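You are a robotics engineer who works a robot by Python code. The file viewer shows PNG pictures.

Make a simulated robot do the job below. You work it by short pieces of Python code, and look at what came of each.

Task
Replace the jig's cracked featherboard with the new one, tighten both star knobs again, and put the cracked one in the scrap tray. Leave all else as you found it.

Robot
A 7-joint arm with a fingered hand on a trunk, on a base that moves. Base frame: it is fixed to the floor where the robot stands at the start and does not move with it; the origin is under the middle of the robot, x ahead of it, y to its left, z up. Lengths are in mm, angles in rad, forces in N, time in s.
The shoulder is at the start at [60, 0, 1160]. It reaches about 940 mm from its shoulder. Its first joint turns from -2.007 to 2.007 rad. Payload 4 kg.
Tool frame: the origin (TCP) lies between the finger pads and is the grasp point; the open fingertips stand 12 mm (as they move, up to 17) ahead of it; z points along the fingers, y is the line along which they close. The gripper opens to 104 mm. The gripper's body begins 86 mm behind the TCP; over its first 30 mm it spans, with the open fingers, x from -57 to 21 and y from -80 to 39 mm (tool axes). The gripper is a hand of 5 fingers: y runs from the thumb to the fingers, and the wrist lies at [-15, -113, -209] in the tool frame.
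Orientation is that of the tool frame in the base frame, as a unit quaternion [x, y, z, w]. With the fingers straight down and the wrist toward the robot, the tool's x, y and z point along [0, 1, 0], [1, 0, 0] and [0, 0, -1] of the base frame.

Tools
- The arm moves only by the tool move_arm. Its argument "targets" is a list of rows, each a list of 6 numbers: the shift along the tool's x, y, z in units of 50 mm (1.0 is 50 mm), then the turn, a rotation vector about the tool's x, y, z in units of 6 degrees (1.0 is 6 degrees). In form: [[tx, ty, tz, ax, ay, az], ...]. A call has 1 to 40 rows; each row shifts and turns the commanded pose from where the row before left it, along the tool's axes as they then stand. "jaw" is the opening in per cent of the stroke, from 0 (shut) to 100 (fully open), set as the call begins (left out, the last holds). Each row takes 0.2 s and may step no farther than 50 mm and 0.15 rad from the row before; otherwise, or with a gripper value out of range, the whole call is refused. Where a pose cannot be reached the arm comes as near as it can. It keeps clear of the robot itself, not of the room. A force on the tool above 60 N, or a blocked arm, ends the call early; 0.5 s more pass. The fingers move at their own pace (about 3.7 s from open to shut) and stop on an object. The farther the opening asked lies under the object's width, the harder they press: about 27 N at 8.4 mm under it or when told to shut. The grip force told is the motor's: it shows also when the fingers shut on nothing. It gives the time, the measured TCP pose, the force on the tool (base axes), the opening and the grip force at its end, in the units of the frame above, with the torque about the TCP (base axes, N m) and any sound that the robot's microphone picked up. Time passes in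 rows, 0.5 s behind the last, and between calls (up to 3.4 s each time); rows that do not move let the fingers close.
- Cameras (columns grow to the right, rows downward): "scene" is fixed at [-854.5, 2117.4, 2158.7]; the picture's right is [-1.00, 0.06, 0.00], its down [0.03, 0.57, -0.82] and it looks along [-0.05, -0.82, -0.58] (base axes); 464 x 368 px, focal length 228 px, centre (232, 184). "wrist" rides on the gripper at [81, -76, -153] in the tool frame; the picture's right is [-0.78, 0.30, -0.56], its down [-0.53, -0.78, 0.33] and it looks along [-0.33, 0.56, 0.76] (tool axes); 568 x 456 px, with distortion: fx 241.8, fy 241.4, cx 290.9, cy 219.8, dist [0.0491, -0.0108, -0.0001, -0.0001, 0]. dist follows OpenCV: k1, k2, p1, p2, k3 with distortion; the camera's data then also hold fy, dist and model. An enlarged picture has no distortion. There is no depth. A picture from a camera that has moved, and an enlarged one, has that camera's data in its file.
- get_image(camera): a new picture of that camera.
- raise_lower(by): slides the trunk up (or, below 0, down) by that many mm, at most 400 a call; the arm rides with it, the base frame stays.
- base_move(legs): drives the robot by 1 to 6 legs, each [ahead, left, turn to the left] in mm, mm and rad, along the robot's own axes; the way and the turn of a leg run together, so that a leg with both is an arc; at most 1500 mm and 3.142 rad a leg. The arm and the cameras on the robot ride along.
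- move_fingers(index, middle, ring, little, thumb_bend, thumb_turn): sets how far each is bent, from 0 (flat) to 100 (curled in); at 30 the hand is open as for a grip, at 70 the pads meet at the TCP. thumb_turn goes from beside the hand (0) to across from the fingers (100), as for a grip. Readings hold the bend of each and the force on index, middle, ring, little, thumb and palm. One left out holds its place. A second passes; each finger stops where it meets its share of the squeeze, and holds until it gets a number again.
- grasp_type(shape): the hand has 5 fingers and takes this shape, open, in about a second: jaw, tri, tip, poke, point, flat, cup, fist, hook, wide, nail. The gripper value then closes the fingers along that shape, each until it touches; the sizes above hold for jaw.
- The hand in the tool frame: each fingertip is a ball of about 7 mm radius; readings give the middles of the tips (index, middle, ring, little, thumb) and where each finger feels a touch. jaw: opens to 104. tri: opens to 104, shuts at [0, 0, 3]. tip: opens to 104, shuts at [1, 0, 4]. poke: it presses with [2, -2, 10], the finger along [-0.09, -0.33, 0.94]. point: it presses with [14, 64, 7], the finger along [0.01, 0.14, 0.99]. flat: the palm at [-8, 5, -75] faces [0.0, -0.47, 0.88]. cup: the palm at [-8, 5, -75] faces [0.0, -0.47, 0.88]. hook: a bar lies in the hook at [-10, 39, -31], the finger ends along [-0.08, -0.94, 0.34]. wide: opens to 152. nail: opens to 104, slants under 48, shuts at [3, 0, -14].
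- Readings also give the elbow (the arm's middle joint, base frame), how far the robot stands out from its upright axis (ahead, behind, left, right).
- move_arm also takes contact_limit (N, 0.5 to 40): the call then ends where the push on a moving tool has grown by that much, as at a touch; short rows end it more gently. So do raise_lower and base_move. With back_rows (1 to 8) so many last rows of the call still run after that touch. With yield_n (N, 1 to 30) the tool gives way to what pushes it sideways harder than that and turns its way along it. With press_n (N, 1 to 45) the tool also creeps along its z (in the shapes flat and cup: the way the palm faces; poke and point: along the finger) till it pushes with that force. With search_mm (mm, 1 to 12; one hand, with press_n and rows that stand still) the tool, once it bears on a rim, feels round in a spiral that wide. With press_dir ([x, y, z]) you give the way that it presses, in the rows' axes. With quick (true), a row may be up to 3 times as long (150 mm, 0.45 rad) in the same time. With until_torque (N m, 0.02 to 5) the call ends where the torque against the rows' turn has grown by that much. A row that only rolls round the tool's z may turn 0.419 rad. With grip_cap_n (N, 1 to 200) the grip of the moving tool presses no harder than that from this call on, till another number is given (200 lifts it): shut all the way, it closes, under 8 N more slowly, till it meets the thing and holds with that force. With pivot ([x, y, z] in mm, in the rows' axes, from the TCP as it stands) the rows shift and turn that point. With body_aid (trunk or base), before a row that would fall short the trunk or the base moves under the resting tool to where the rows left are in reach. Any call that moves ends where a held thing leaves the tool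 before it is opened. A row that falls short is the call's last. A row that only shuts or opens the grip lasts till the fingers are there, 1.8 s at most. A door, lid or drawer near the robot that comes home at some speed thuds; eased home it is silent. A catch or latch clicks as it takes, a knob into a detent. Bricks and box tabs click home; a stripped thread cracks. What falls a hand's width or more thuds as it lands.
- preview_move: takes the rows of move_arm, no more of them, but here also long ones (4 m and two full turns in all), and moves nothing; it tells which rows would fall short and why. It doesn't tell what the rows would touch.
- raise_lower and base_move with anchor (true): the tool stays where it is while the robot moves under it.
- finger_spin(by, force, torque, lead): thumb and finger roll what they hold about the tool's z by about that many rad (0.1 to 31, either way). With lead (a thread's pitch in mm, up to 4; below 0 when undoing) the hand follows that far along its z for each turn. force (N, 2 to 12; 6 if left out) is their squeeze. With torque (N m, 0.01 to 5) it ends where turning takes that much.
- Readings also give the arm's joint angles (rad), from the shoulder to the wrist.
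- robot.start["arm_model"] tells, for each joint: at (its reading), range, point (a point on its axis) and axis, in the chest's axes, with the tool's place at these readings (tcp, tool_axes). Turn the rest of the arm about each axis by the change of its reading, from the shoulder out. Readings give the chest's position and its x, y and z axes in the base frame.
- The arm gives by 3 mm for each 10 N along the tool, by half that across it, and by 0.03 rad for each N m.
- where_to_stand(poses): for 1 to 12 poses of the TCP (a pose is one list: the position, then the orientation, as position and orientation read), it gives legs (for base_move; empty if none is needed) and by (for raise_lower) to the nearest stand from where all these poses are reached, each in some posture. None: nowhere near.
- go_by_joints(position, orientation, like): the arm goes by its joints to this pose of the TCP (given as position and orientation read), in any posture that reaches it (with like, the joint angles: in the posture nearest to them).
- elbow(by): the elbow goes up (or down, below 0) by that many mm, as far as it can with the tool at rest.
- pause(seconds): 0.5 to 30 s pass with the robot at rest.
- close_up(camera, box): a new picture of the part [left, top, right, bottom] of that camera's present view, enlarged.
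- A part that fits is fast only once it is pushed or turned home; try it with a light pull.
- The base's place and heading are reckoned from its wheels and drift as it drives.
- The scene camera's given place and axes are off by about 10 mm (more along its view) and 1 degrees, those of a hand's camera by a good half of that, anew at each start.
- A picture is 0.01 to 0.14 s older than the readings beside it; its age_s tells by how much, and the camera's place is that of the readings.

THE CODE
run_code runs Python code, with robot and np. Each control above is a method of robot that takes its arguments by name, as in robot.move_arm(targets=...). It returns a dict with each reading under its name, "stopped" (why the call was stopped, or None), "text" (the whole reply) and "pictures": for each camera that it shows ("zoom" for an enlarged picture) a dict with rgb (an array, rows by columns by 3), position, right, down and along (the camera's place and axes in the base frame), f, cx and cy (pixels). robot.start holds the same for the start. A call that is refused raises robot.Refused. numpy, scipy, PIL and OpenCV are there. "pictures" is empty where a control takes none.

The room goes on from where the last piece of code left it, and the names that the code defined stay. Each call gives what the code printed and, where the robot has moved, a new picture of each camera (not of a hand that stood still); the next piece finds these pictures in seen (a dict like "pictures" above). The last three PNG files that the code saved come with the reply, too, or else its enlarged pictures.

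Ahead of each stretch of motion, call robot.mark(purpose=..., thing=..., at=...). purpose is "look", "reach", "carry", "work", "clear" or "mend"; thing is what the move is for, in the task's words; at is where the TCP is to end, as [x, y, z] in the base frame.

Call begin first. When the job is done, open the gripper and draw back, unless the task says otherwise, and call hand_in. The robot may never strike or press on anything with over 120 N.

Request:
begin()

```text
The code runs in /workdir/runs/start0.
clock: 0.0
position: [256.7, 490.8, 1036.7]
orientation: [0.707, 0.707, -0.001, 0.0]
ft_force: [0.2, -0.1, -0.3]
wrist_torque: [-0.02, 0.01, -0.01]
width: 103.6
grip_force: 0.1
shape: jaw
bend: [30.0, 30.0, 30.0, 30.0, 30.0, 97.0]
finger forces: [0.1, 0.0, 0.1, 0.0, 0.0, 0.0]
fingertips: [[5.8, 57.7, 3.3], [-11.1, 59.4, 4.1], [-29.0, 58.6, -0.3], [-43.1, 56.9, -18.4], [0.2, -59.3, 2.1]]
joint angles: [-1.758, 0.648, -0.506, 1.597, -0.443, 0.864, 1.639]
elbow: [21.2, 203.0, 1439.1]
trunk travel left (down, up): [-740.0, 250.0]
robot x, y, heading: [1.3, -2.5, 0.003]
stands out: [333.0, 276.0, 524.0, 276.0]
chest position: [0.1, 2.5, 1159.0]
chest axes: [[1.0, 0.0, -0.0001], [0.0, 1.0, -0.0023], [0.0001, 0.0023, 1.0]]
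at 0 s; pictures: scene, wrist
```

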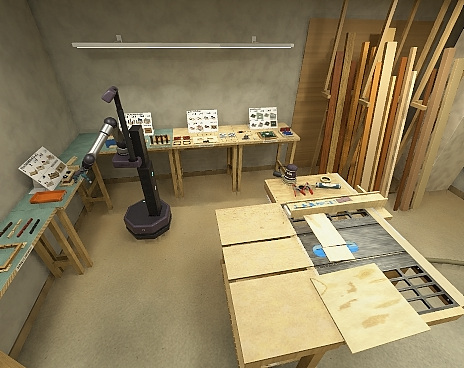

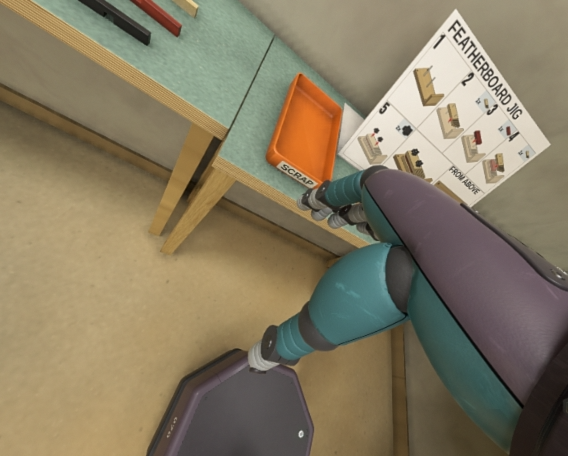

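```python
print(robot.start['text'])
print(robot.start['arm_model'])
for k,v in robot.start['pictures'].items():
    print(k,{a:b for a,b in v.items() if a!='rgb'})
r=robot.close_up(camera='scene',box=[10,130,110,210])
r2=robot.close_up(camera='wrist',box=[330,0,560,215])
```

```text
clock: 0.0
position: [256.7, 490.8, 1036.7]
orientation: [0.707, 0.707, -0.001, 0.0]
ft_force: [0.2, -0.1, -0.3]
wrist_torque: [-0.02, 0.01, -0.01]
width: 103.6
grip_force: 0.1
shape: jaw
bend: [30.0, 30.0, 30.0, 30.0, 30.0, 97.0]
finger forces: [0.1, 0.0, 0.1, 0.0, 0.0, 0.0]
fingertips: [[5.8, 57.7, 3.3], [-11.1, 59.4, 4.1], [-29.0, 58.6, -0.3], [-43.1, 56.9, -18.4], [0.2, -59.3, 2.1]]
joint angles: [-1.758, 0.648, -0.506, 1.597, -0.443, 0.864, 1.639]
elbow: [21.2, 203.0, 1439.1]
trunk travel left (down, up): [-740.0, 250.0]
robot x, y, heading: [1.3, -2.5, 0.003]
stands out: [333.0, 276.0, 524.0, 276.0]
chest position: [0.1, 2.5, 1159.0]
chest axes: [[1.0, 0.0, -0.0001], [0.0, 1.0, -0.0023], [0.0001, 0.0023, 1.0]]
{'at': [-1.75737, 0.64822, -0.5058, 1.5968, -0.44331, 0.86394, 1.63834], 'range': [[-1.95477, 1.95477], [-0.31416, 2.70526], [-2.56563, 2.56563], [0.03491, 2.6529], [-2.86234, 2.86234], [-2.00713, 2.00713], [-3.00197, 3.00197]], 'point': [[59.8, -2.4, -99.9], [59.8, -2.7, 0.1], [48.1, 59.4, 84.0], [20.6, 204.3, 279.6], [59.8, 289.5, 218.3], [143.0, 470.6, 88.2], [185.1, 470.8, 32.3]], 'axis': [[0.0001, 0.0023, -1.0], [-0.9827, -0.1855, -0.0006], [-0.1121, 0.5914, 0.7985], [-0.9312, 0.218, -0.2922], [0.3497, 0.7606, -0.5469], [-0.797, -0.0654, -0.6005], [0.6016, 0.0028, -0.7988]], 'slides': [False, False, False, False, False, False, False], 'tcp': [256.4, 486.3, -121.0], 'tool_axes': [[0.0001, 1.0, 0.0036], [1.0, -0.0001, -0.0003], [-0.0003, 0.0036, -1.0]]}
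scene {'position': array([-854.5, 2117.4, 2158.7]), 'right': array([-0.9983,  0.058 ,  0.    ]), 'down': array([ 0.0334,  0.5744, -0.8179]), 'along': array([-0.0475, -0.8165, -0.5754]), 'f': 228.2, 'cx': 232.0, 'cy': 184.0, 'age_s': 0.117}
wrist {'position': array([ 179.5,  571.3, 1188.8]), 'right': array([ 0.297 , -0.7754,  0.5574]), 'down': array([-0.7769, -0.5356, -0.3311]), 'along': array([ 0.5552, -0.3347, -0.7614]), 'f': 241.8, 'cx': 290.9, 'cy': 219.8, 'fy': 241.4, 'dist': array([ 0.0491, -0.0108, -0.0001, -0.0001,  0.    ]), 'model': 'radial', 'age_s': 0.116}
at 0 s; pictures: 002_zoom.png, 003_zoom.png
```

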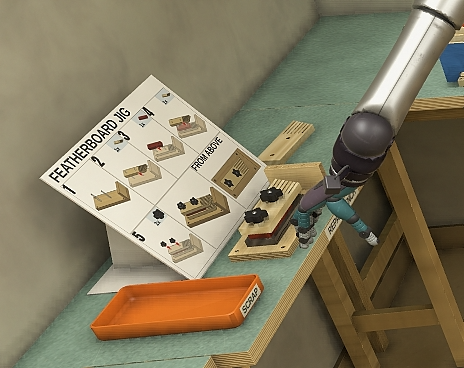

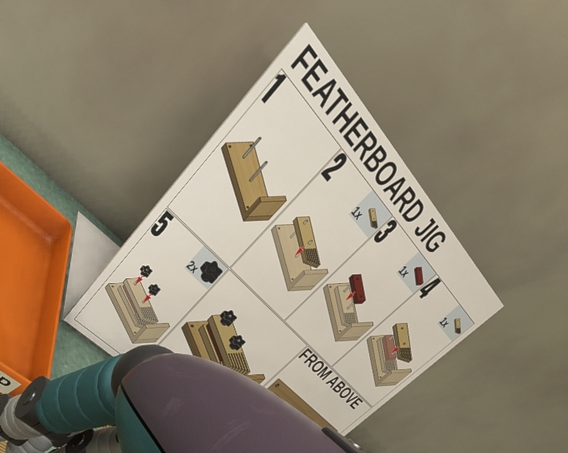

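```python
from PIL import Image
import cv2
def save(p,name,scale=2,rot=0):
    im=Image.fromarray(p['rgb'] if isinstance(p,dict) else p)
    im=im.resize((int(im.width*scale),int(im.height*scale)),Image.LANCZOS)
    if rot: im=im.rotate(rot,expand=True,resample=Image.BICUBIC)
    im.save(name)
def zoom(cam,box,name=None,scale=2,rot=0):
    r=robot.close_up(camera=cam,box=[int(b) for b in box])
    p=r['pictures']['zoom']
    if name: save(p,name,scale,rot)
    return p
zs1=zoom('scene',[52,152,92,190],'a.png')
zs2=zoom('scene',[15,143,70,193],'b.png')
zw1=zoom('wrist',[340,55,500,205],'c.png',rot=50)
print({a:b for a,b in zs1.items() if a!='rgb'})
```

```text
{'position': array([-854.5, 2117.4, 2158.7]), 'right': array([-0.9983,  0.058 ,  0.    ]), 'down': array([ 0.0334,  0.5744, -0.8179]), 'along': array([-0.0475, -0.8165, -0.5754]), 'f': 2209.7, 'cx': 1781.5, 'cy': 309.9, 'age_s': 0.117}
at 0 s; pictures: a.png, b.png, c.png
```

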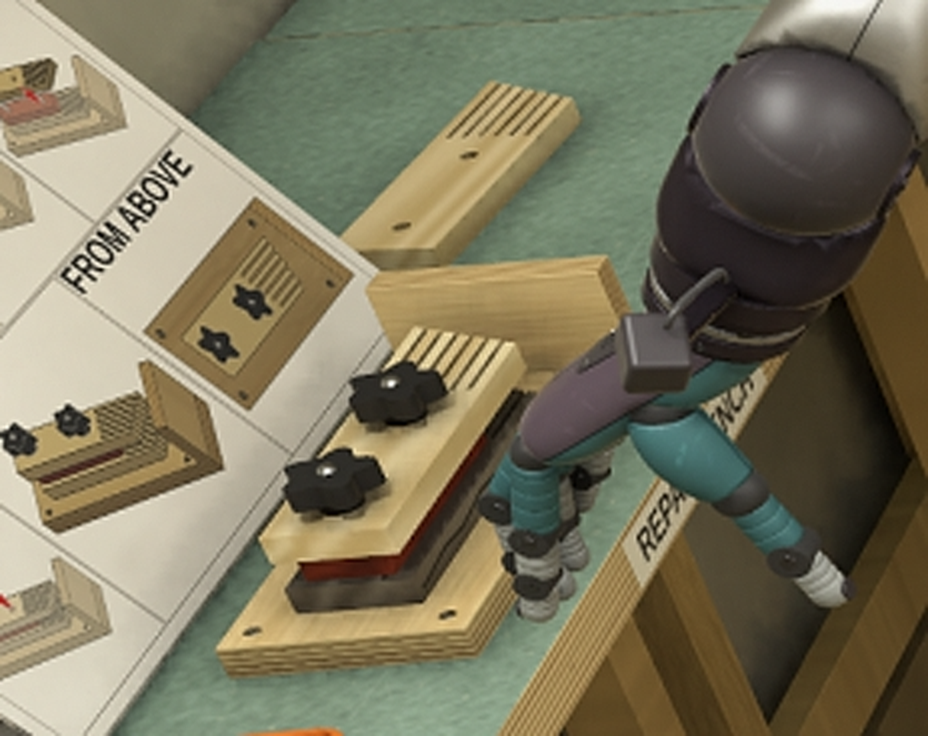

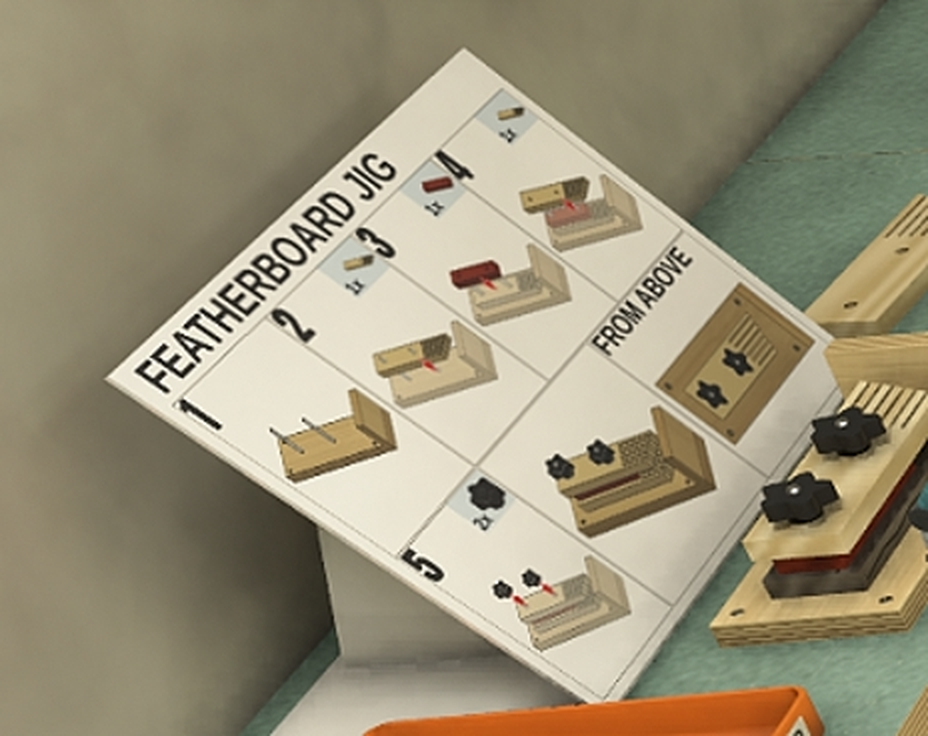

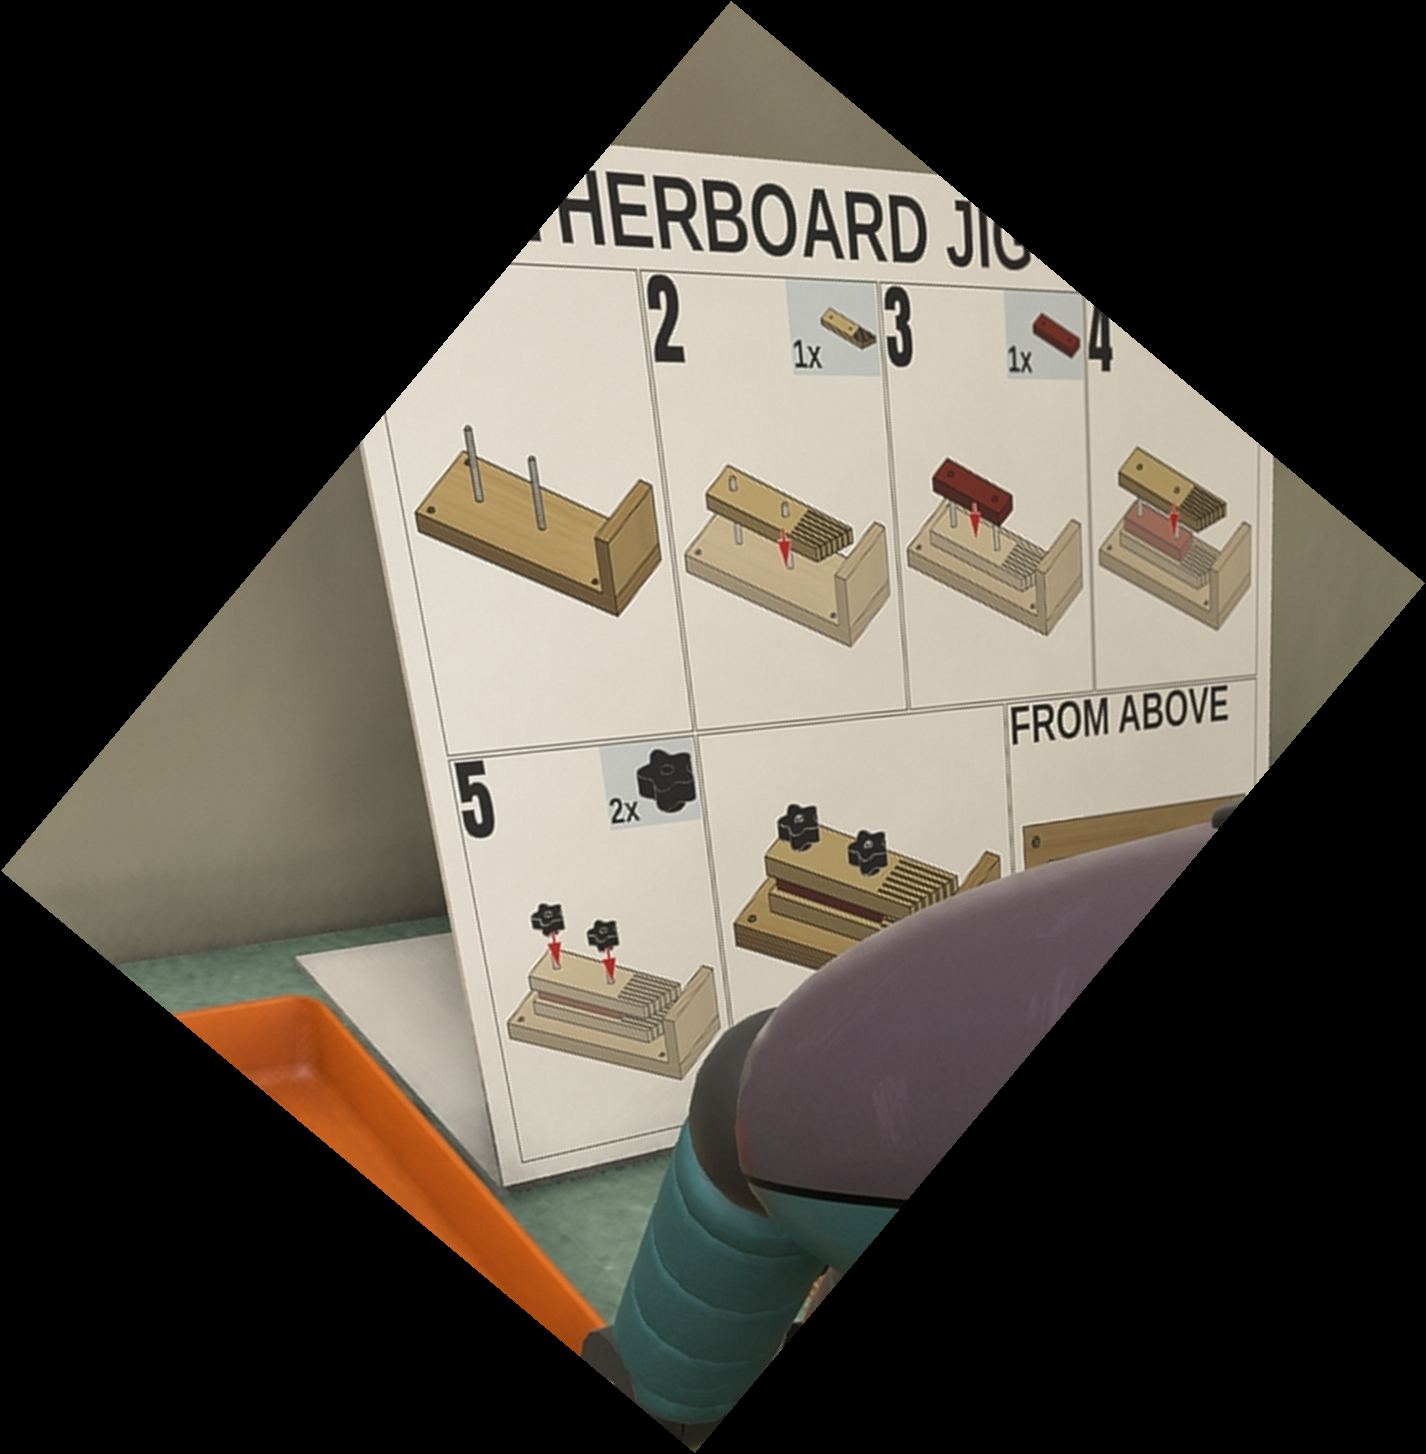

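```python
from scipy.spatial.transform import Rotation as Rot
def ray(p,u,v):
    if 'dist' in p and p.get('dist') is not None:
        K=np.array([[p['f'],0,p['cx']],[0,p.get('fy',p['f']),p['cy']],[0,0,1]])
        x,y=cv2.undistortPoints(np.array([[[u,v]]],float),K,np.array(p['dist'],float))[0,0]
    else:
        x=(u-p['cx'])/p['f']; y=(v-p['cy'])/p.get('fy',p['f'])
    d=np.array(p['along'])+x*np.array(p['right'])+y*np.array(p['down'])
    return np.array(p['position'],float), d/np.linalg.norm(d)
def onz(p,u,v,z):
    o,d=ray(p,u,v); return o+d*(z-o[2])/d[2]
def tri(*rays):
    A=np.zeros((3,3));b=np.zeros(3)
    for o,d in rays:
        M=np.eye(3)-np.outer(d,d);A+=M;b+=M@o
    X=np.linalg.solve(A,b)
    return X,[float(np.linalg.norm(np.cross(X-o,d))) for o,d in rays]
def proj(p,X):
    X=np.atleast_2d(X)-np.array(p['position'])
    c=np.stack([X@p['right'],X@p['down'],X@p['along']],1)
    x=c[:,0]/c[:,2];y=c[:,1]/c[:,2]
    if p.get('dist') is not None:
        k1,k2,p1,p2,k3=p['dist'];r2=x*x+y*y;s=1+k1*r2+k2*r2*r2
        x,y=x*s+2*p1*x*y+p2*(r2+2*x*x),y*s+p1*(r2+2*y*y)+2*p2*x*y
    return np.stack([x*p['f']+p['cx'],y*p.get('fy',p['f'])+p['cy']],1)
np.set_printoptions(precision=2,suppress=True,linewidth=150)
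zs3=zoom('scene',[22,172,77,216],'a.png')
zw2=zoom('wrist',[205,55,375,205],'b.png')
zs4=zoom('scene',[50,120,130,185],'c.png')
```

```text
at 0 s; pictures: a.png, b.png, c.png
```

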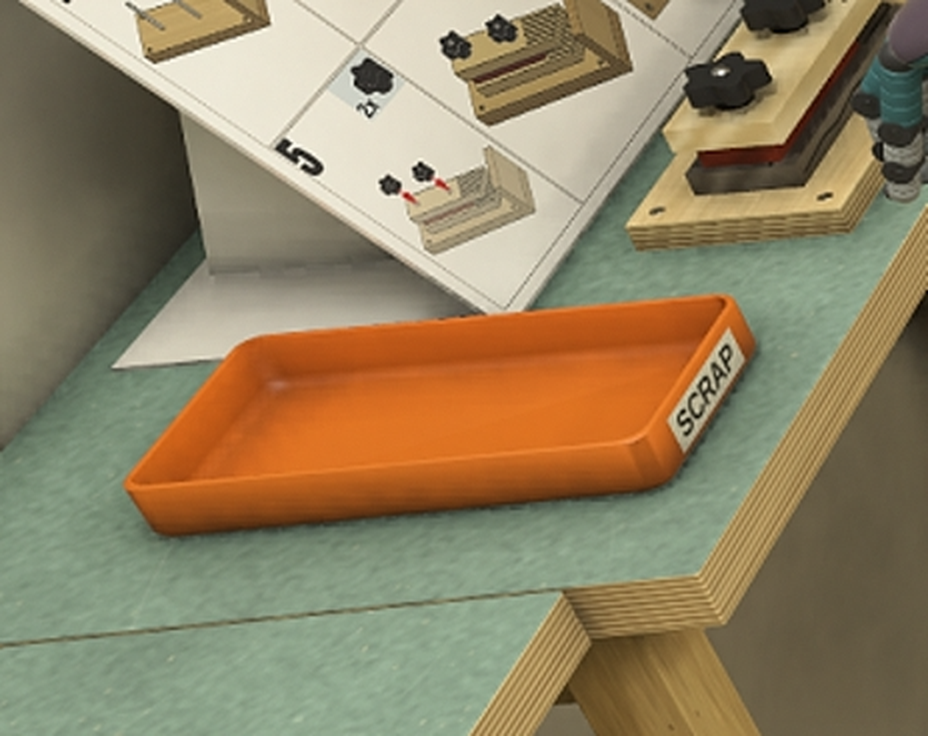

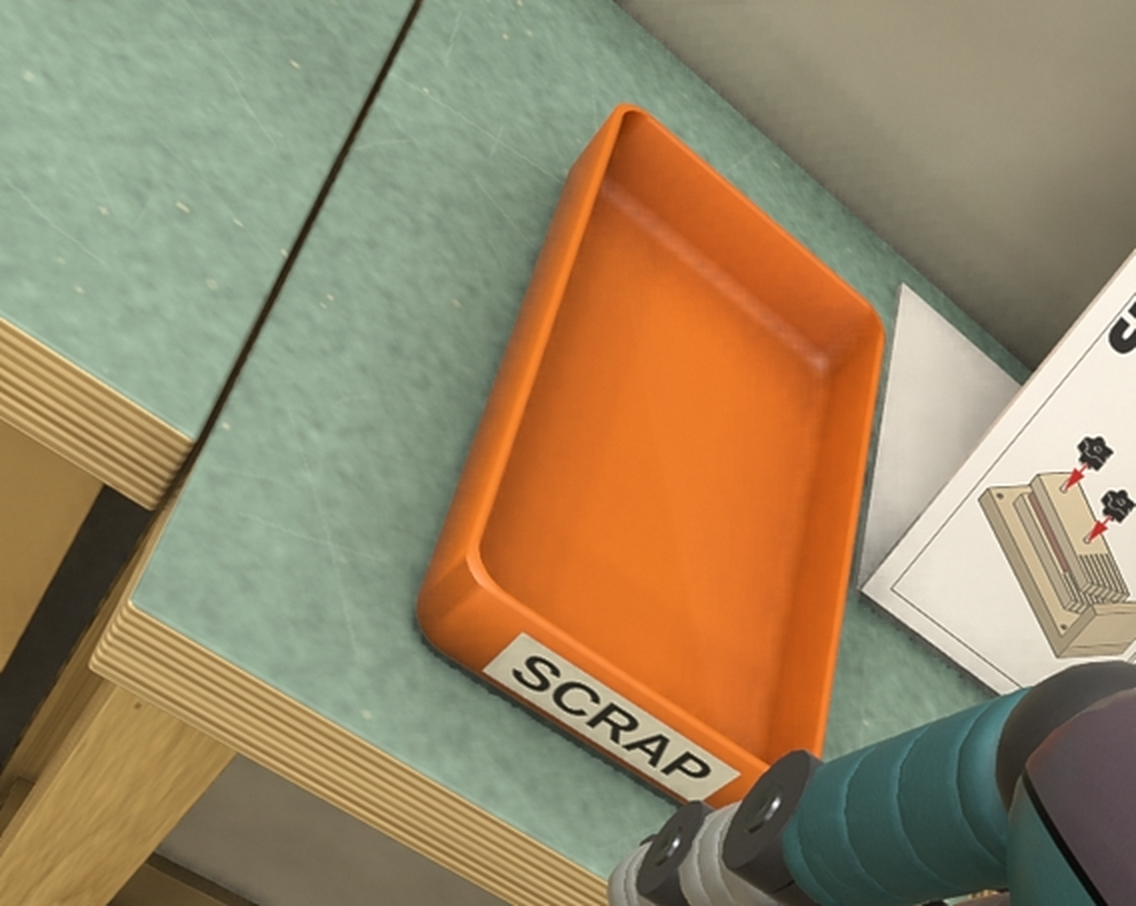

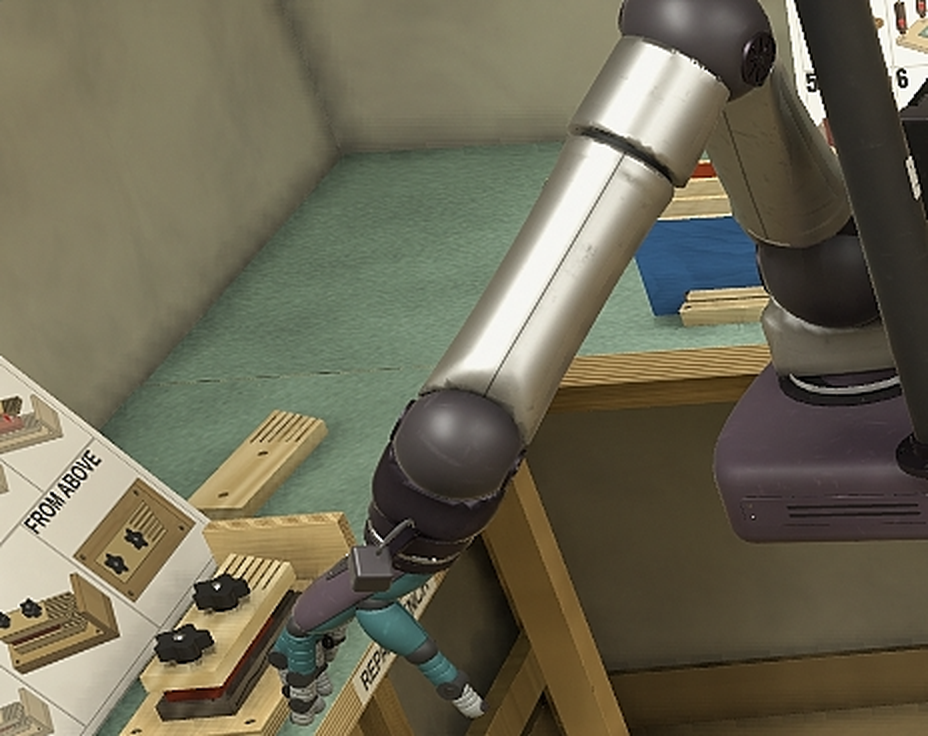

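```python
def R2(p,u,v,s=2): return ray(p,(u+0.5)/s-0.5,(v+0.5)/s-0.5)
def Z2(p,u,v,z,s=2): return onz(p,(u+0.5)/s-0.5,(v+0.5)/s-0.5,z)
for n,a,b in [('bench corner',(699,573),(131,601)),('bench2 corner',(563,592),(195,440)),('sheet foot',(112,367),(903,284)),('tray rim far-left',(128,487),(626,106)),('tray near-left',(645,437),(472,565))]:
    print(n,tri(R2(zs3,*a),R2(zw2,*b)))
w0=robot.start['pictures']['wrist']
print('sheet TL',tri(R2(zs2,105,378),ray(w0,456.5,9)))
print('sheet TR',tri(R2(zs2,464,47),ray(w0,550.5,145)))
for zb in (830,850,870):
  print(zb)
  for n,a,h in [('base FL',(228,677),0),('base FR',(478,655),0),('knob1',(327,468),95),('knob2',(390,383),95),('fence TL',(368,290),90),('fence TR',(605,258),90),('new h1',(402,226),19),('new h2',(469,155),19),('new c',(437,251),19),('new tip',(572,98),19),('new tip2',(493,82),19),('sheet BR',(385,330),0)]:
    print('  ',n,Z2(zs1,*a,zb+h))
```

```text
bench corner (array([441.98, 588.83, 900.27]), [24.290120003873298, 24.290120003873135])
bench2 corner (array([505.67, 597.99, 894.53]), [25.11163410086166, 25.111634100861465])
sheet foot (array([871.39, 392.38, 881.33]), [25.309270406424453, 25.309270406424634])
tray rim far-left (array([744.78, 543.65, 918.31]), [25.208671215656313, 25.20867121565602])
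tray near-left (array([493.55, 522.51, 931.11]), [24.089957237192376, 24.08995723719202])
sheet TL (array([ 854.8 ,  372.31, 1143.94]), [14.340493270153797, 14.340493270154223])
sheet TR (array([ 968.58, -134.87, 1125.55]), [1.799964115194329, 1.7999641151944212])
830
   base FL [747.45 183.17 830.  ]
   base FR [629.32 170.59 830.  ]
   knob1 [684.08 136.2  925.  ]
   knob2 [695.09  53.84 925.  ]
   fence TL [763.72 -53.68 920.  ]
   fence TR [651.53 -81.53 920.  ]
   new h1 [ 875.53 -252.76  849.  ]
   new h2 [ 880.04 -338.76  849.  ]
   new c [ 839.81 -221.55  849.  ]
   new tip [ 853.43 -409.45  849.  ]
   new tip2 [ 912.85 -433.75  849.  ]
   sheet BR [ 847.65 -164.57  830.  ]
850
   base FL [723.34 212.28 850.  ]
   base FR [606.98 199.9  850.  ]
   knob1 [659.13 168.32 945.  ]
   knob2 [669.97  87.29 945.  ]
   fence TL [737.59 -18.63 940.  ]
   fence TR [627.21 -46.02 940.  ]
   new h1 [ 849.11 -216.56  869.  ]
   new h2 [ 853.55 -301.25  869.  ]
   new c [ 813.93 -185.83  869.  ]
   new tip [ 827.35 -370.86  869.  ]
   new tip2 [ 885.86 -394.8   869.  ]
   sheet BR [ 822.03 -130.22  850.  ]
870
   base FL [699.23 241.39 870.  ]
   base FR [584.65 229.2  870.  ]
   knob1 [634.19 200.44 965.  ]
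   knob2 [644.85 120.74 965.  ]
   fence TL [711.46  16.43 960.  ]
   fence TR [602.9  -10.52 960.  ]
   new h1 [ 822.69 -180.37  889.  ]
   new h2 [ 827.06 -263.74  889.  ]
   new c [ 788.06 -150.12  889.  ]
   new tip [ 801.27 -332.28  889.  ]
   new tip2 [ 858.87 -355.84  889.  ]
   sheet BR [796.41 -95.87 870.  ]
at 0 s; pictures: none, as the robot has not moved
```

```python
from scipy.optimize import least_squares
st=robot.start
P0=np.array(st['position']);R0=Rot.from_quat(st['orientation'])
tips=P0+R0.apply(np.array(st['fingertips']))
print(tips)
print(proj(zs1,tips)*2)
print(proj(w0,tips))
zs5=zoom('scene',[68,163,94,187],'a.png')
print(proj(zs5,tips)*2, proj(zs5,w0['position'])*2)
zw3=zoom('wrist',[235,170,400,390],'b.png')
print(proj(zw3,tips)*2)
```

```text
[[ 314.4   496.6  1033.31]
 [ 316.09  479.69 1032.53]
 [ 315.3   461.8  1036.96]
 [ 313.63  447.73 1055.08]
 [ 197.4   491.   1034.68]]
[[653.71 685.57]
 [668.94 664.44]
 [686.42 632.47]
 [690.06 580.23]
 [935.26 666.32]]
[[303.44 205.08]
 [317.18 214.11]
 [334.09 223.43]
 [359.06 226.77]
 [261.78 346.91]]
[[488.22 748.14]
 [512.33 714.69]
 [540.01 664.06]
 [545.77 581.35]
 [934.01 717.66]] [[662.69 405.94]]
[[511.04 145.96]
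 [568.45 183.76]
 [638.94 222.79]
 [742.57 236.68]
 [338.42 733.24]]
at 0 s; pictures: a.png, b.png
```

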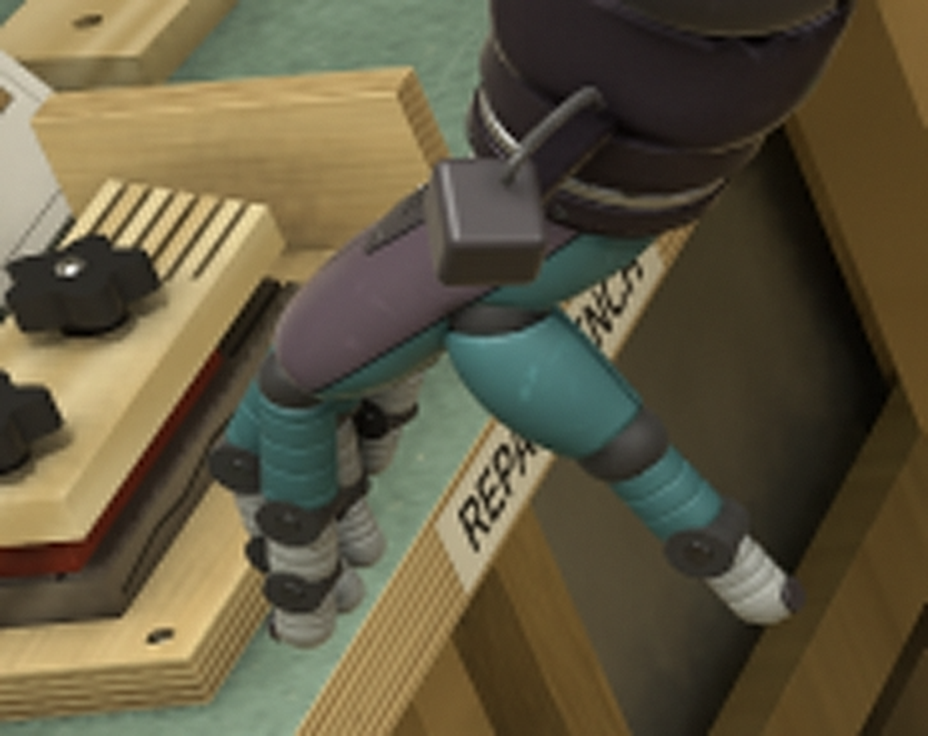

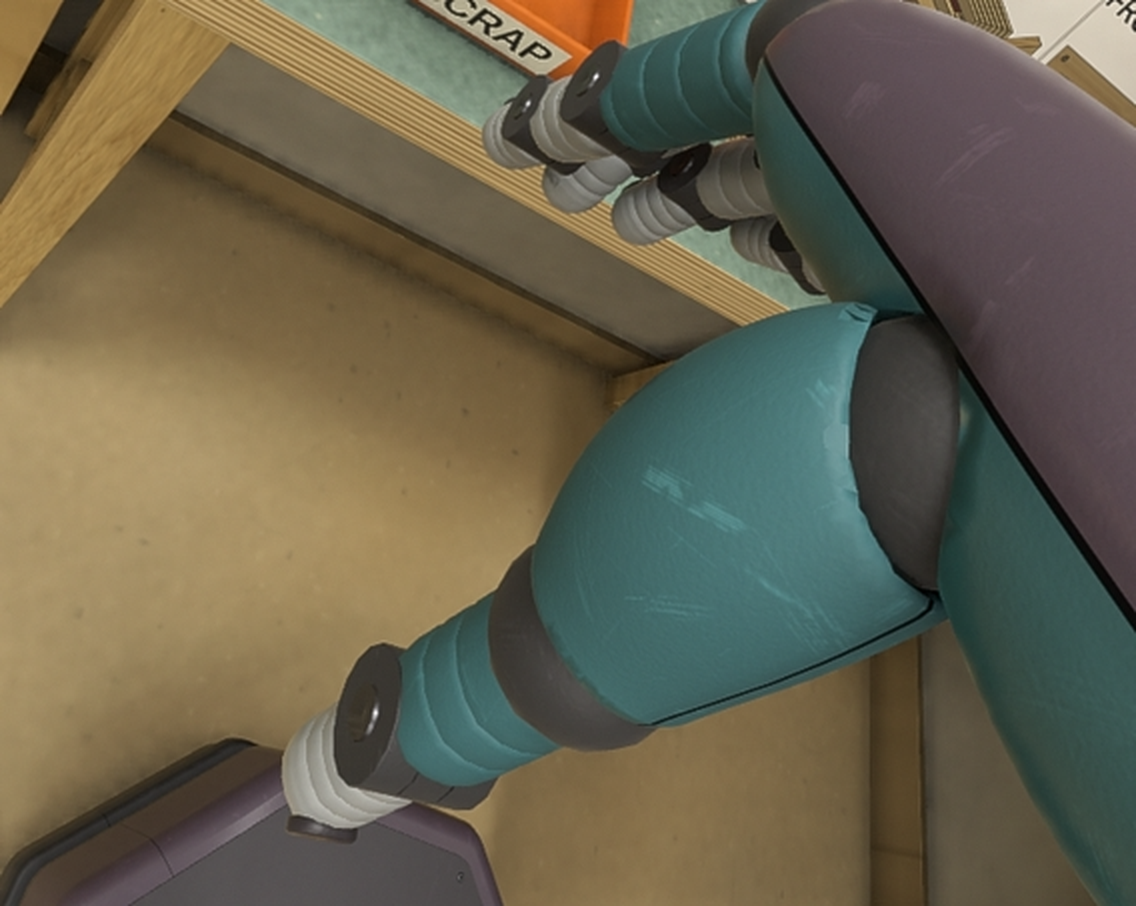

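```python
def adj(p,rv,dt):
    q=dict(p);R=Rot.from_rotvec(rv)
    for k in('right','down','along'): q[k]=R.apply(np.array(p[k]))
    q['position']=np.array(p['position'])+dt
    return q
pairs=[(zs3,(699,573),zw2,(131,601),2),(zs3,(563,592),zw2,(195,440),2),(zs3,(112,367),zw2,(903,284),2),(zs3,(128,487),zw2,(626,106),2),(zs3,(645,437),zw2,(472,565),2),(zs2,(105,378),w0,(456.5,9),1),(zs2,(464,47),w0,(550.5,145),1)]
def res(x):
    r=list(x[0:3]/0.015)+list(x[3:6]/10)+list(x[6:9]/0.007)+list(x[9:12]/4)
    for ps,a,pw,b,s in pairs:
        o1,d1=R2(adj(ps,x[0:3],x[3:6]),*a);o2,d2=R2(adj(pw,x[6:9],x[9:12]),*b,s)
        n=np.cross(d1,d2);n/=np.linalg.norm(n);r.append((o1-o2)@n/2)
    q=proj(adj(zs5,x[0:3],x[3:6]),tips[[0,1,2,4]])*2
    r+=list(((q-np.array([[303,618],[335,588],[358,542],[768,595]]))/8).ravel())
    q=proj(adj(zw3,x[6:9],x[9:12]),tips)*2
    r+=list(((q-np.array([[515,137],[572,182],[641,215],[758,240],[335,768]]))/10).ravel())
    return np.array(r)
sol=least_squares(res,np.zeros(12));xs=sol.x;print(xs[:3]*57.3,xs[3:6],xs[6:9]*57.3,xs[9:],res(xs))
SC=lambda p:adj(p,xs[0:3],xs[3:6])
for ps,a,pw,b,s in pairs: print(tri(R2(SC(ps),*a),R2(adj(pw,xs[6:9],xs[9:12]),*b,s)))
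for zb in (860,880):
  print(zb)
  for n,a,h in [('edge',(500,735),0),('edge',(650,500),0),('base FL',(228,677),0),('base FR',(478,655),0),('knob1',(327,468),95),('knob2',(390,383),95),('fence TL',(368,290),90),('fence TR',(605,258),90),('new h1',(402,226),19),('new h2',(469,155),19),('new c',(437,251),19),('new tip',(572,98),19),('new tip2',(493,82),19),('sheet BR',(385,330),0)]:
    print('  ',n,Z2(SC(zs1),*a,zb+h))
```

```text
[ 0.91  0.57 -0.54] [-6.83 -3.43 -3.33] [-0.13  0.24 -0.34] [ 4.76 -1.46 -5.8 ] [ 1.05  0.67 -0.63 -0.68 -0.34 -0.33 -0.33  0.6  -0.85  1.19 -0.36 -1.45 -0.    0.16  0.09  0.46 -1.48 -0.76  0.64  0.9   0.74 -0.02  0.27  0.63
 -0.37 -0.35 -0.04 -0.05  0.41  0.18 -0.2   0.57  0.52 -0.36 -0.54  0.19 -1.  ]
(array([439.45, 582.07, 862.55]), [0.0038291337344663243, 0.0038291337343267008])
(array([498.96, 592.91, 862.33]), [0.1578238564789204, 0.15782385647879235])
(array([827.68, 402.89, 868.74]), [0.08875715188612594, 0.08875715188569297])
(array([717.09, 544.37, 899.41]), [0.457870420990166, 0.4578704209898584])
(array([484.92, 517.  , 900.36]), [1.4787391078181318, 1.4787391078184573])
(array([ 785.63,  396.49, 1129.77]), [0.7565933797339068, 0.7565933797336726])
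(array([ 830.3 ,  -14.62, 1129.18]), [0.6368531751652897, 0.636853175165564])
860
   edge [465.87 352.16 860.  ]
   edge [486.14 153.31 860.  ]
   base FL [617.95 297.96 860.  ]
   base FR [507.55 285.84 860.  ]
   knob1 [552.1  261.54 955.  ]
   knob2 [560.13 186.35 955.  ]
   fence TL [621.05  88.36 950.  ]
   fence TR [516.64  62.2  950.  ]
   new h1 [723.95 -98.79 879.  ]
   new h2 [ 725.78 -176.92  879.  ]
   new c [691.78 -70.65 879.  ]
   new tip [ 699.32 -241.28  879.  ]
   new tip2 [ 753.44 -262.79  879.  ]
   sheet BR [701.85 -20.36 860.  ]
880
   edge [445.38 379.36 880.  ]
   edge [465.33 183.58 880.  ]
   base FL [595.11 326.   880.  ]
   base FR [486.42 314.07 880.  ]
   knob1 [528.55 292.4  975.  ]
   knob2 [536.45 218.46 975.  ]
   fence TL [596.45 121.97 970.  ]
   fence TR [493.77  96.25 970.  ]
   new h1 [699.11 -64.11 899.  ]
   new h2 [ 700.91 -141.02  899.  ]
   new c [667.45 -36.41 899.  ]
   new tip [ 674.86 -204.38  899.  ]
   new tip2 [ 728.14 -225.55  899.  ]
   sheet BR [677.71  12.59 880.  ]
at 0 s; pictures: none, as the robot has not moved
```

```python
from scipy.spatial.transform import Slerp
RD=Rot.from_matrix(np.array([[0,1,0],[1,0,0],[0,0,-1.]]).T)
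def RY(deg): return Rot.from_euler('z',deg,degrees=True)*RD
def yawof(R): 
    y=R.apply([0,1,0]);return np.degrees(np.arctan2(y[1],y[0]))
class S: pass
S.P=P0.copy();S.R=R0;S.last=st;S.log=[]
def pose(r): return np.array(r['position'],float),Rot.from_quat(r['orientation'])
def show(r,full=False):
    S.last=r;S.log.append(r)
    P,R=pose(r)
    if full: print(r['text'])
    else:
        print('t',r['clock'],'P',P,'yaw %.2f'%yawof(R),'zax',np.round(R.apply([0,0,1])*57.3,2)[:2],'F',r['ft_force'],'T',r['wrist_torque'],'w',r['width'],'grip',r['grip_force'],'ff',r['finger forces'],'stopped',r['stopped'])
        print('   ',r['text'].splitlines()[-1])
    print('   meas-cmd',P-S.P,np.degrees((R*S.R.inv()).as_rotvec()))
def sync():
    S.P,S.R=pose(S.last)
def rows_to(poses,P=None,R=None):
    P=S.P if P is None else P;R=S.R if R is None else R;rows=[]
    for p,r in poses:
        rows.append([float(v) for v in list(R.inv().apply(p-P)/50)+list(np.degrees((R.inv()*r).as_rotvec())/6)]);P,R=p,r
    return rows
def path(wps,step=35,rstep=0.11,blend=30,ease=True):
    # waypoints (pos,rot) -> flowing path with rounded corners and eased ends
    Ps=[S.P]+[np.array(w[0],float) for w in wps];Rs=[S.R]+[w[1] for w in wps]
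    L=[max(np.linalg.norm(Ps[i+1]-Ps[i]),(Rs[i].inv()*Rs[i+1]).magnitude()*step/rstep,1e-6) for i in range(len(wps))]
    s=np.concatenate([[0],np.cumsum(L)]);sl=Slerp(s,Rot.concatenate(Rs));Ps=np.array(Ps)
    lin=lambda t:np.array([np.interp(t,s,Ps[:,k]) for k in range(3)])
    def at(t):
        for i in range(1,len(s)-1):
            b=min(blend,L[i-1]*0.5,L[i]*0.5)
            if b>0 and abs(t-s[i])<b:
                u=(t-s[i]+b)/(2*b);return (1-u)**2*lin(s[i]-b)+2*u*(1-u)*Ps[i]+u*u*lin(s[i]+b)
        return lin(t)
    n=int(np.ceil(s[-1]/step))
    w=np.array([0.35,0.75]+[1]*max(n-2,0)+[0.75,0.35]) if ease and n>1 else np.ones(max(n,1))
    ts=np.cumsum(w)/w.sum()*s[-1]
    return [(at(min(t,s[-1])),sl(min(t,s[-1]))) for t in ts]
def run(poses,hold=0,full=False,**kw):
    rows=rows_to(poses)+[[0]*6]*hold
    r=robot.move_arm(targets=rows,**kw)
    if poses: S.P,S.R=poses[-1]
    show(r,full);return r
def go(wps,step=35,rstep=0.11,blend=30,ease=True,**kw):
    return run(path(wps,step,rstep,blend,ease),**kw)
def mark(p,t,at): robot.mark(purpose=p,thing=t,at=[round(float(a),1) for a in at])
print(st.keys())
ps=[([550,265,950],6),([558,190,950],6),([555,230,1050],6),([725,-140,875],6),([600,-100,875],6),([580,470,890],96),([540,350,880],6)]
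print(robot.where_to_stand(poses=[list(p)+list(RY(y).as_quat()) for p,y in ps])['text'])
print(robot.preview_move(targets=rows_to([(np.array(p,float),RY(y)) for p,y in ps]))['text'])
```

```text
dict_keys(['stopped', 'text', 'clock', 'position', 'orientation', 'ft_force', 'wrist_torque', 'width', 'grip_force', 'shape', 'bend', 'finger forces', 'fingertips', 'joint angles', 'elbow', 'trunk travel left (down, up)', 'robot x, y, heading', 'stands out', 'chest position', 'chest axes', 'pictures', 'arm_model'])
legs: [[75.0, 75.0, 0.0]]
by: 0.0
every row is in reach
fingertips at the last pose, as now bent (base frame): [[597.0, 361.0, 878.0], [600.0, 345.0, 877.0], [602.0, 328.0, 881.0], [601.0, 313.0, 900.0], [481.0, 343.0, 879.0]]
at 0 s; pictures: scene, wrist
```

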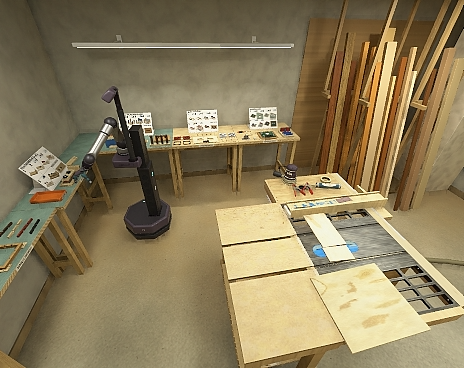

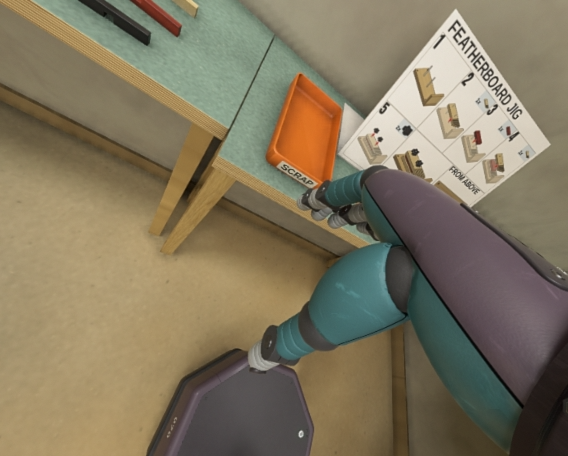

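```python
for p,y in ps+[([550,470,890],96),([550,470,1000],96),([725,-140,1000],6),([550,470,890],70)]:
    print(p,y,robot.where_to_stand(poses=[list(p)+list(RY(y).as_quat())])['text'].replace('\n',' '), '|', robot.preview_move(targets=rows_to([(np.array(p,float),RY(y))]))['text'].splitlines()[0])
```

```text
[550, 265, 950] 6 legs: [] by: 0.0 | every row is in reach
[558, 190, 950] 6 legs: [] by: 0.0 | every row is in reach
[555, 230, 1050] 6 legs: [] by: 0.0 | every row is in reach
[725, -140, 875] 6 legs: [[75.0, 0.0, 0.0]] by: 0.0 | every row is in reach
[600, -100, 875] 6 legs: [] by: 0.0 | every row is in reach
[580, 470, 890] 96 legs: [[75.0, 75.0, 0.0]] by: 0.0 | every row is in reach
[540, 350, 880] 6 legs: [] by: 0.0 | every row is in reach
[550, 470, 890] 96 legs: [[75.0, 75.0, 0.0]] by: 0.0 | every row is in reach
[550, 470, 1000] 96 legs: [[75.0, 75.0, 0.0]] by: 0.0 | every row is in reach
[725, -140, 1000] 6 legs: [[75.0, 0.0, 0.0]] by: 0.0 | every row is in reach
[550, 470, 890] 70 legs: [[75.0, 0.0, 0.0]] by: 0.0 | every row is in reach
at 0 s; pictures: scene, wrist
```

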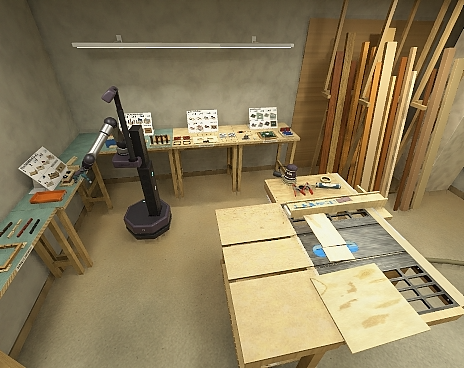

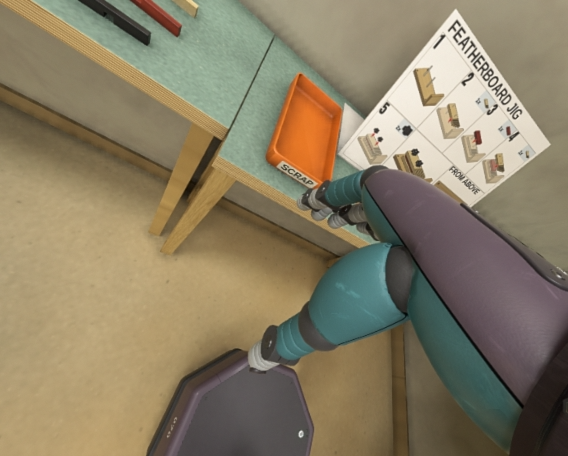

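```python
mark('reach','first star knob',[550,265,950])
r=robot.grasp_type(shape='tip');show(r,True)
r=go([([500,300,1060],RY(6))],jaw=70,full=True)
V={}
V['a']=r
```

```text
clock: 0.9
position: [256.8, 490.9, 1037.1]
orientation: [0.707, 0.707, -0.001, 0.0]
ft_force: [0.2, 0.8, -0.2]
wrist_torque: [0.03, -0.01, -0.01]
width: 103.4
grip_force: 0.0
shape: tip
bend: [31.0, 90.0, 92.0, 92.0, 30.0, 97.0]
finger forces: [0.0, 0.0, 0.1, 0.0, 0.1, 0.1]
fingertips: [[1.1, 58.1, 3.7], [-8.9, -4.0, -42.3], [-25.2, -7.2, -50.2], [-37.0, -8.6, -54.2], [0.2, -59.3, 2.1]]
joint angles: [-1.758, 0.648, -0.506, 1.595, -0.443, 0.866, 1.637]
elbow: [21.2, 203.0, 1439.1]
trunk travel left (down, up): [-740.0, 250.0]
robot x, y, heading: [1.3, -2.5, 0.003]
stands out: [324.0, 276.0, 524.0, 276.0]
chest position: [-0.0, 2.5, 1159.0]
chest axes: [[1.0, 0.0, -0.0001], [0.0, 1.0, -0.0023], [0.0001, 0.0023, 1.0]]
   meas-cmd [0.1 0.1 0.4] [0. 0. 0.]
clock: 3.8
position: [499.6, 300.3, 1056.9]
orientation: [0.669, 0.743, 0.0, 0.002]
ft_force: [0.1, -0.6, -0.3]
wrist_torque: [0.01, 0.01, -0.04]
width: 73.3
grip_force: 0.0
shape: tip
bend: [42.0, 93.0, 95.0, 96.0, 41.0, 100.0]
finger forces: [0.0, 0.1, 0.0, 0.1, 0.0, 0.0]
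fingertips: [[-0.4, 42.6, 4.3], [-9.6, -4.0, -47.4], [-24.3, -6.4, -55.0], [-35.5, -7.9, -62.2], [-0.5, -43.7, 3.0]]
joint angles: [-1.007, 0.457, -0.396, 1.785, -0.449, 0.412, 0.958]
elbow: [146.0, 132.1, 1475.3]
joints allow a turn about the tool's z of: [2.443, -3.316]
trunk travel left (down, up): [-740.0, 250.0]
robot x, y, heading: [1.3, -2.5, 0.003]
stands out: [558.0, 276.0, 332.0, 276.0]
chest position: [0.3, 3.1, 1160.2]
chest axes: [[1.0, 0.0, -0.001], [0.0, 1.0, -0.0017], [0.001, 0.0017, 1.0]]
   meas-cmd [-0.4  0.3 -3.1] [-0.15 -0.17  0.  ]
at 4 s; pictures: scene, wrist
```

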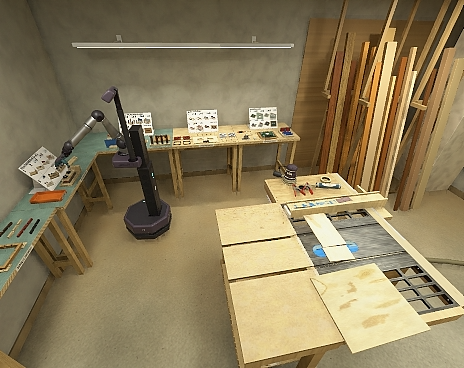

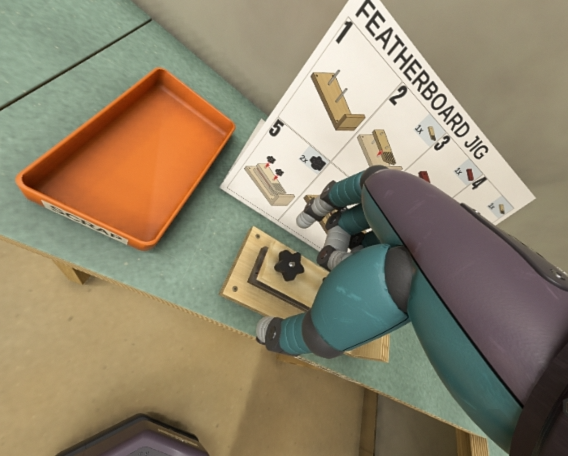

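```python
r=robot.get_image(camera='wrist');print(r['text']);wa=r['pictures']['wrist']
za1=zoom('wrist',[215,220,345,325],'a.png')
za2=zoom('scene',[52,152,92,190],'b.png')
za3=zoom('scene',[60,140,115,185],'c.png')
print({a:b for a,b in za1.items() if a!='rgb'})
```

```text
taken
{'position': array([ 416.3,  373.2, 1209.6]), 'right': array([ 0.37, -0.74,  0.56]), 'down': array([-0.71, -0.61, -0.33]), 'along': array([ 0.59, -0.28, -0.76]), 'f': 1050.8, 'cx': 330.7, 'cy': -0.8, 'age_s': 0.1}
at 4 s; pictures: a.png, b.png, c.png
```

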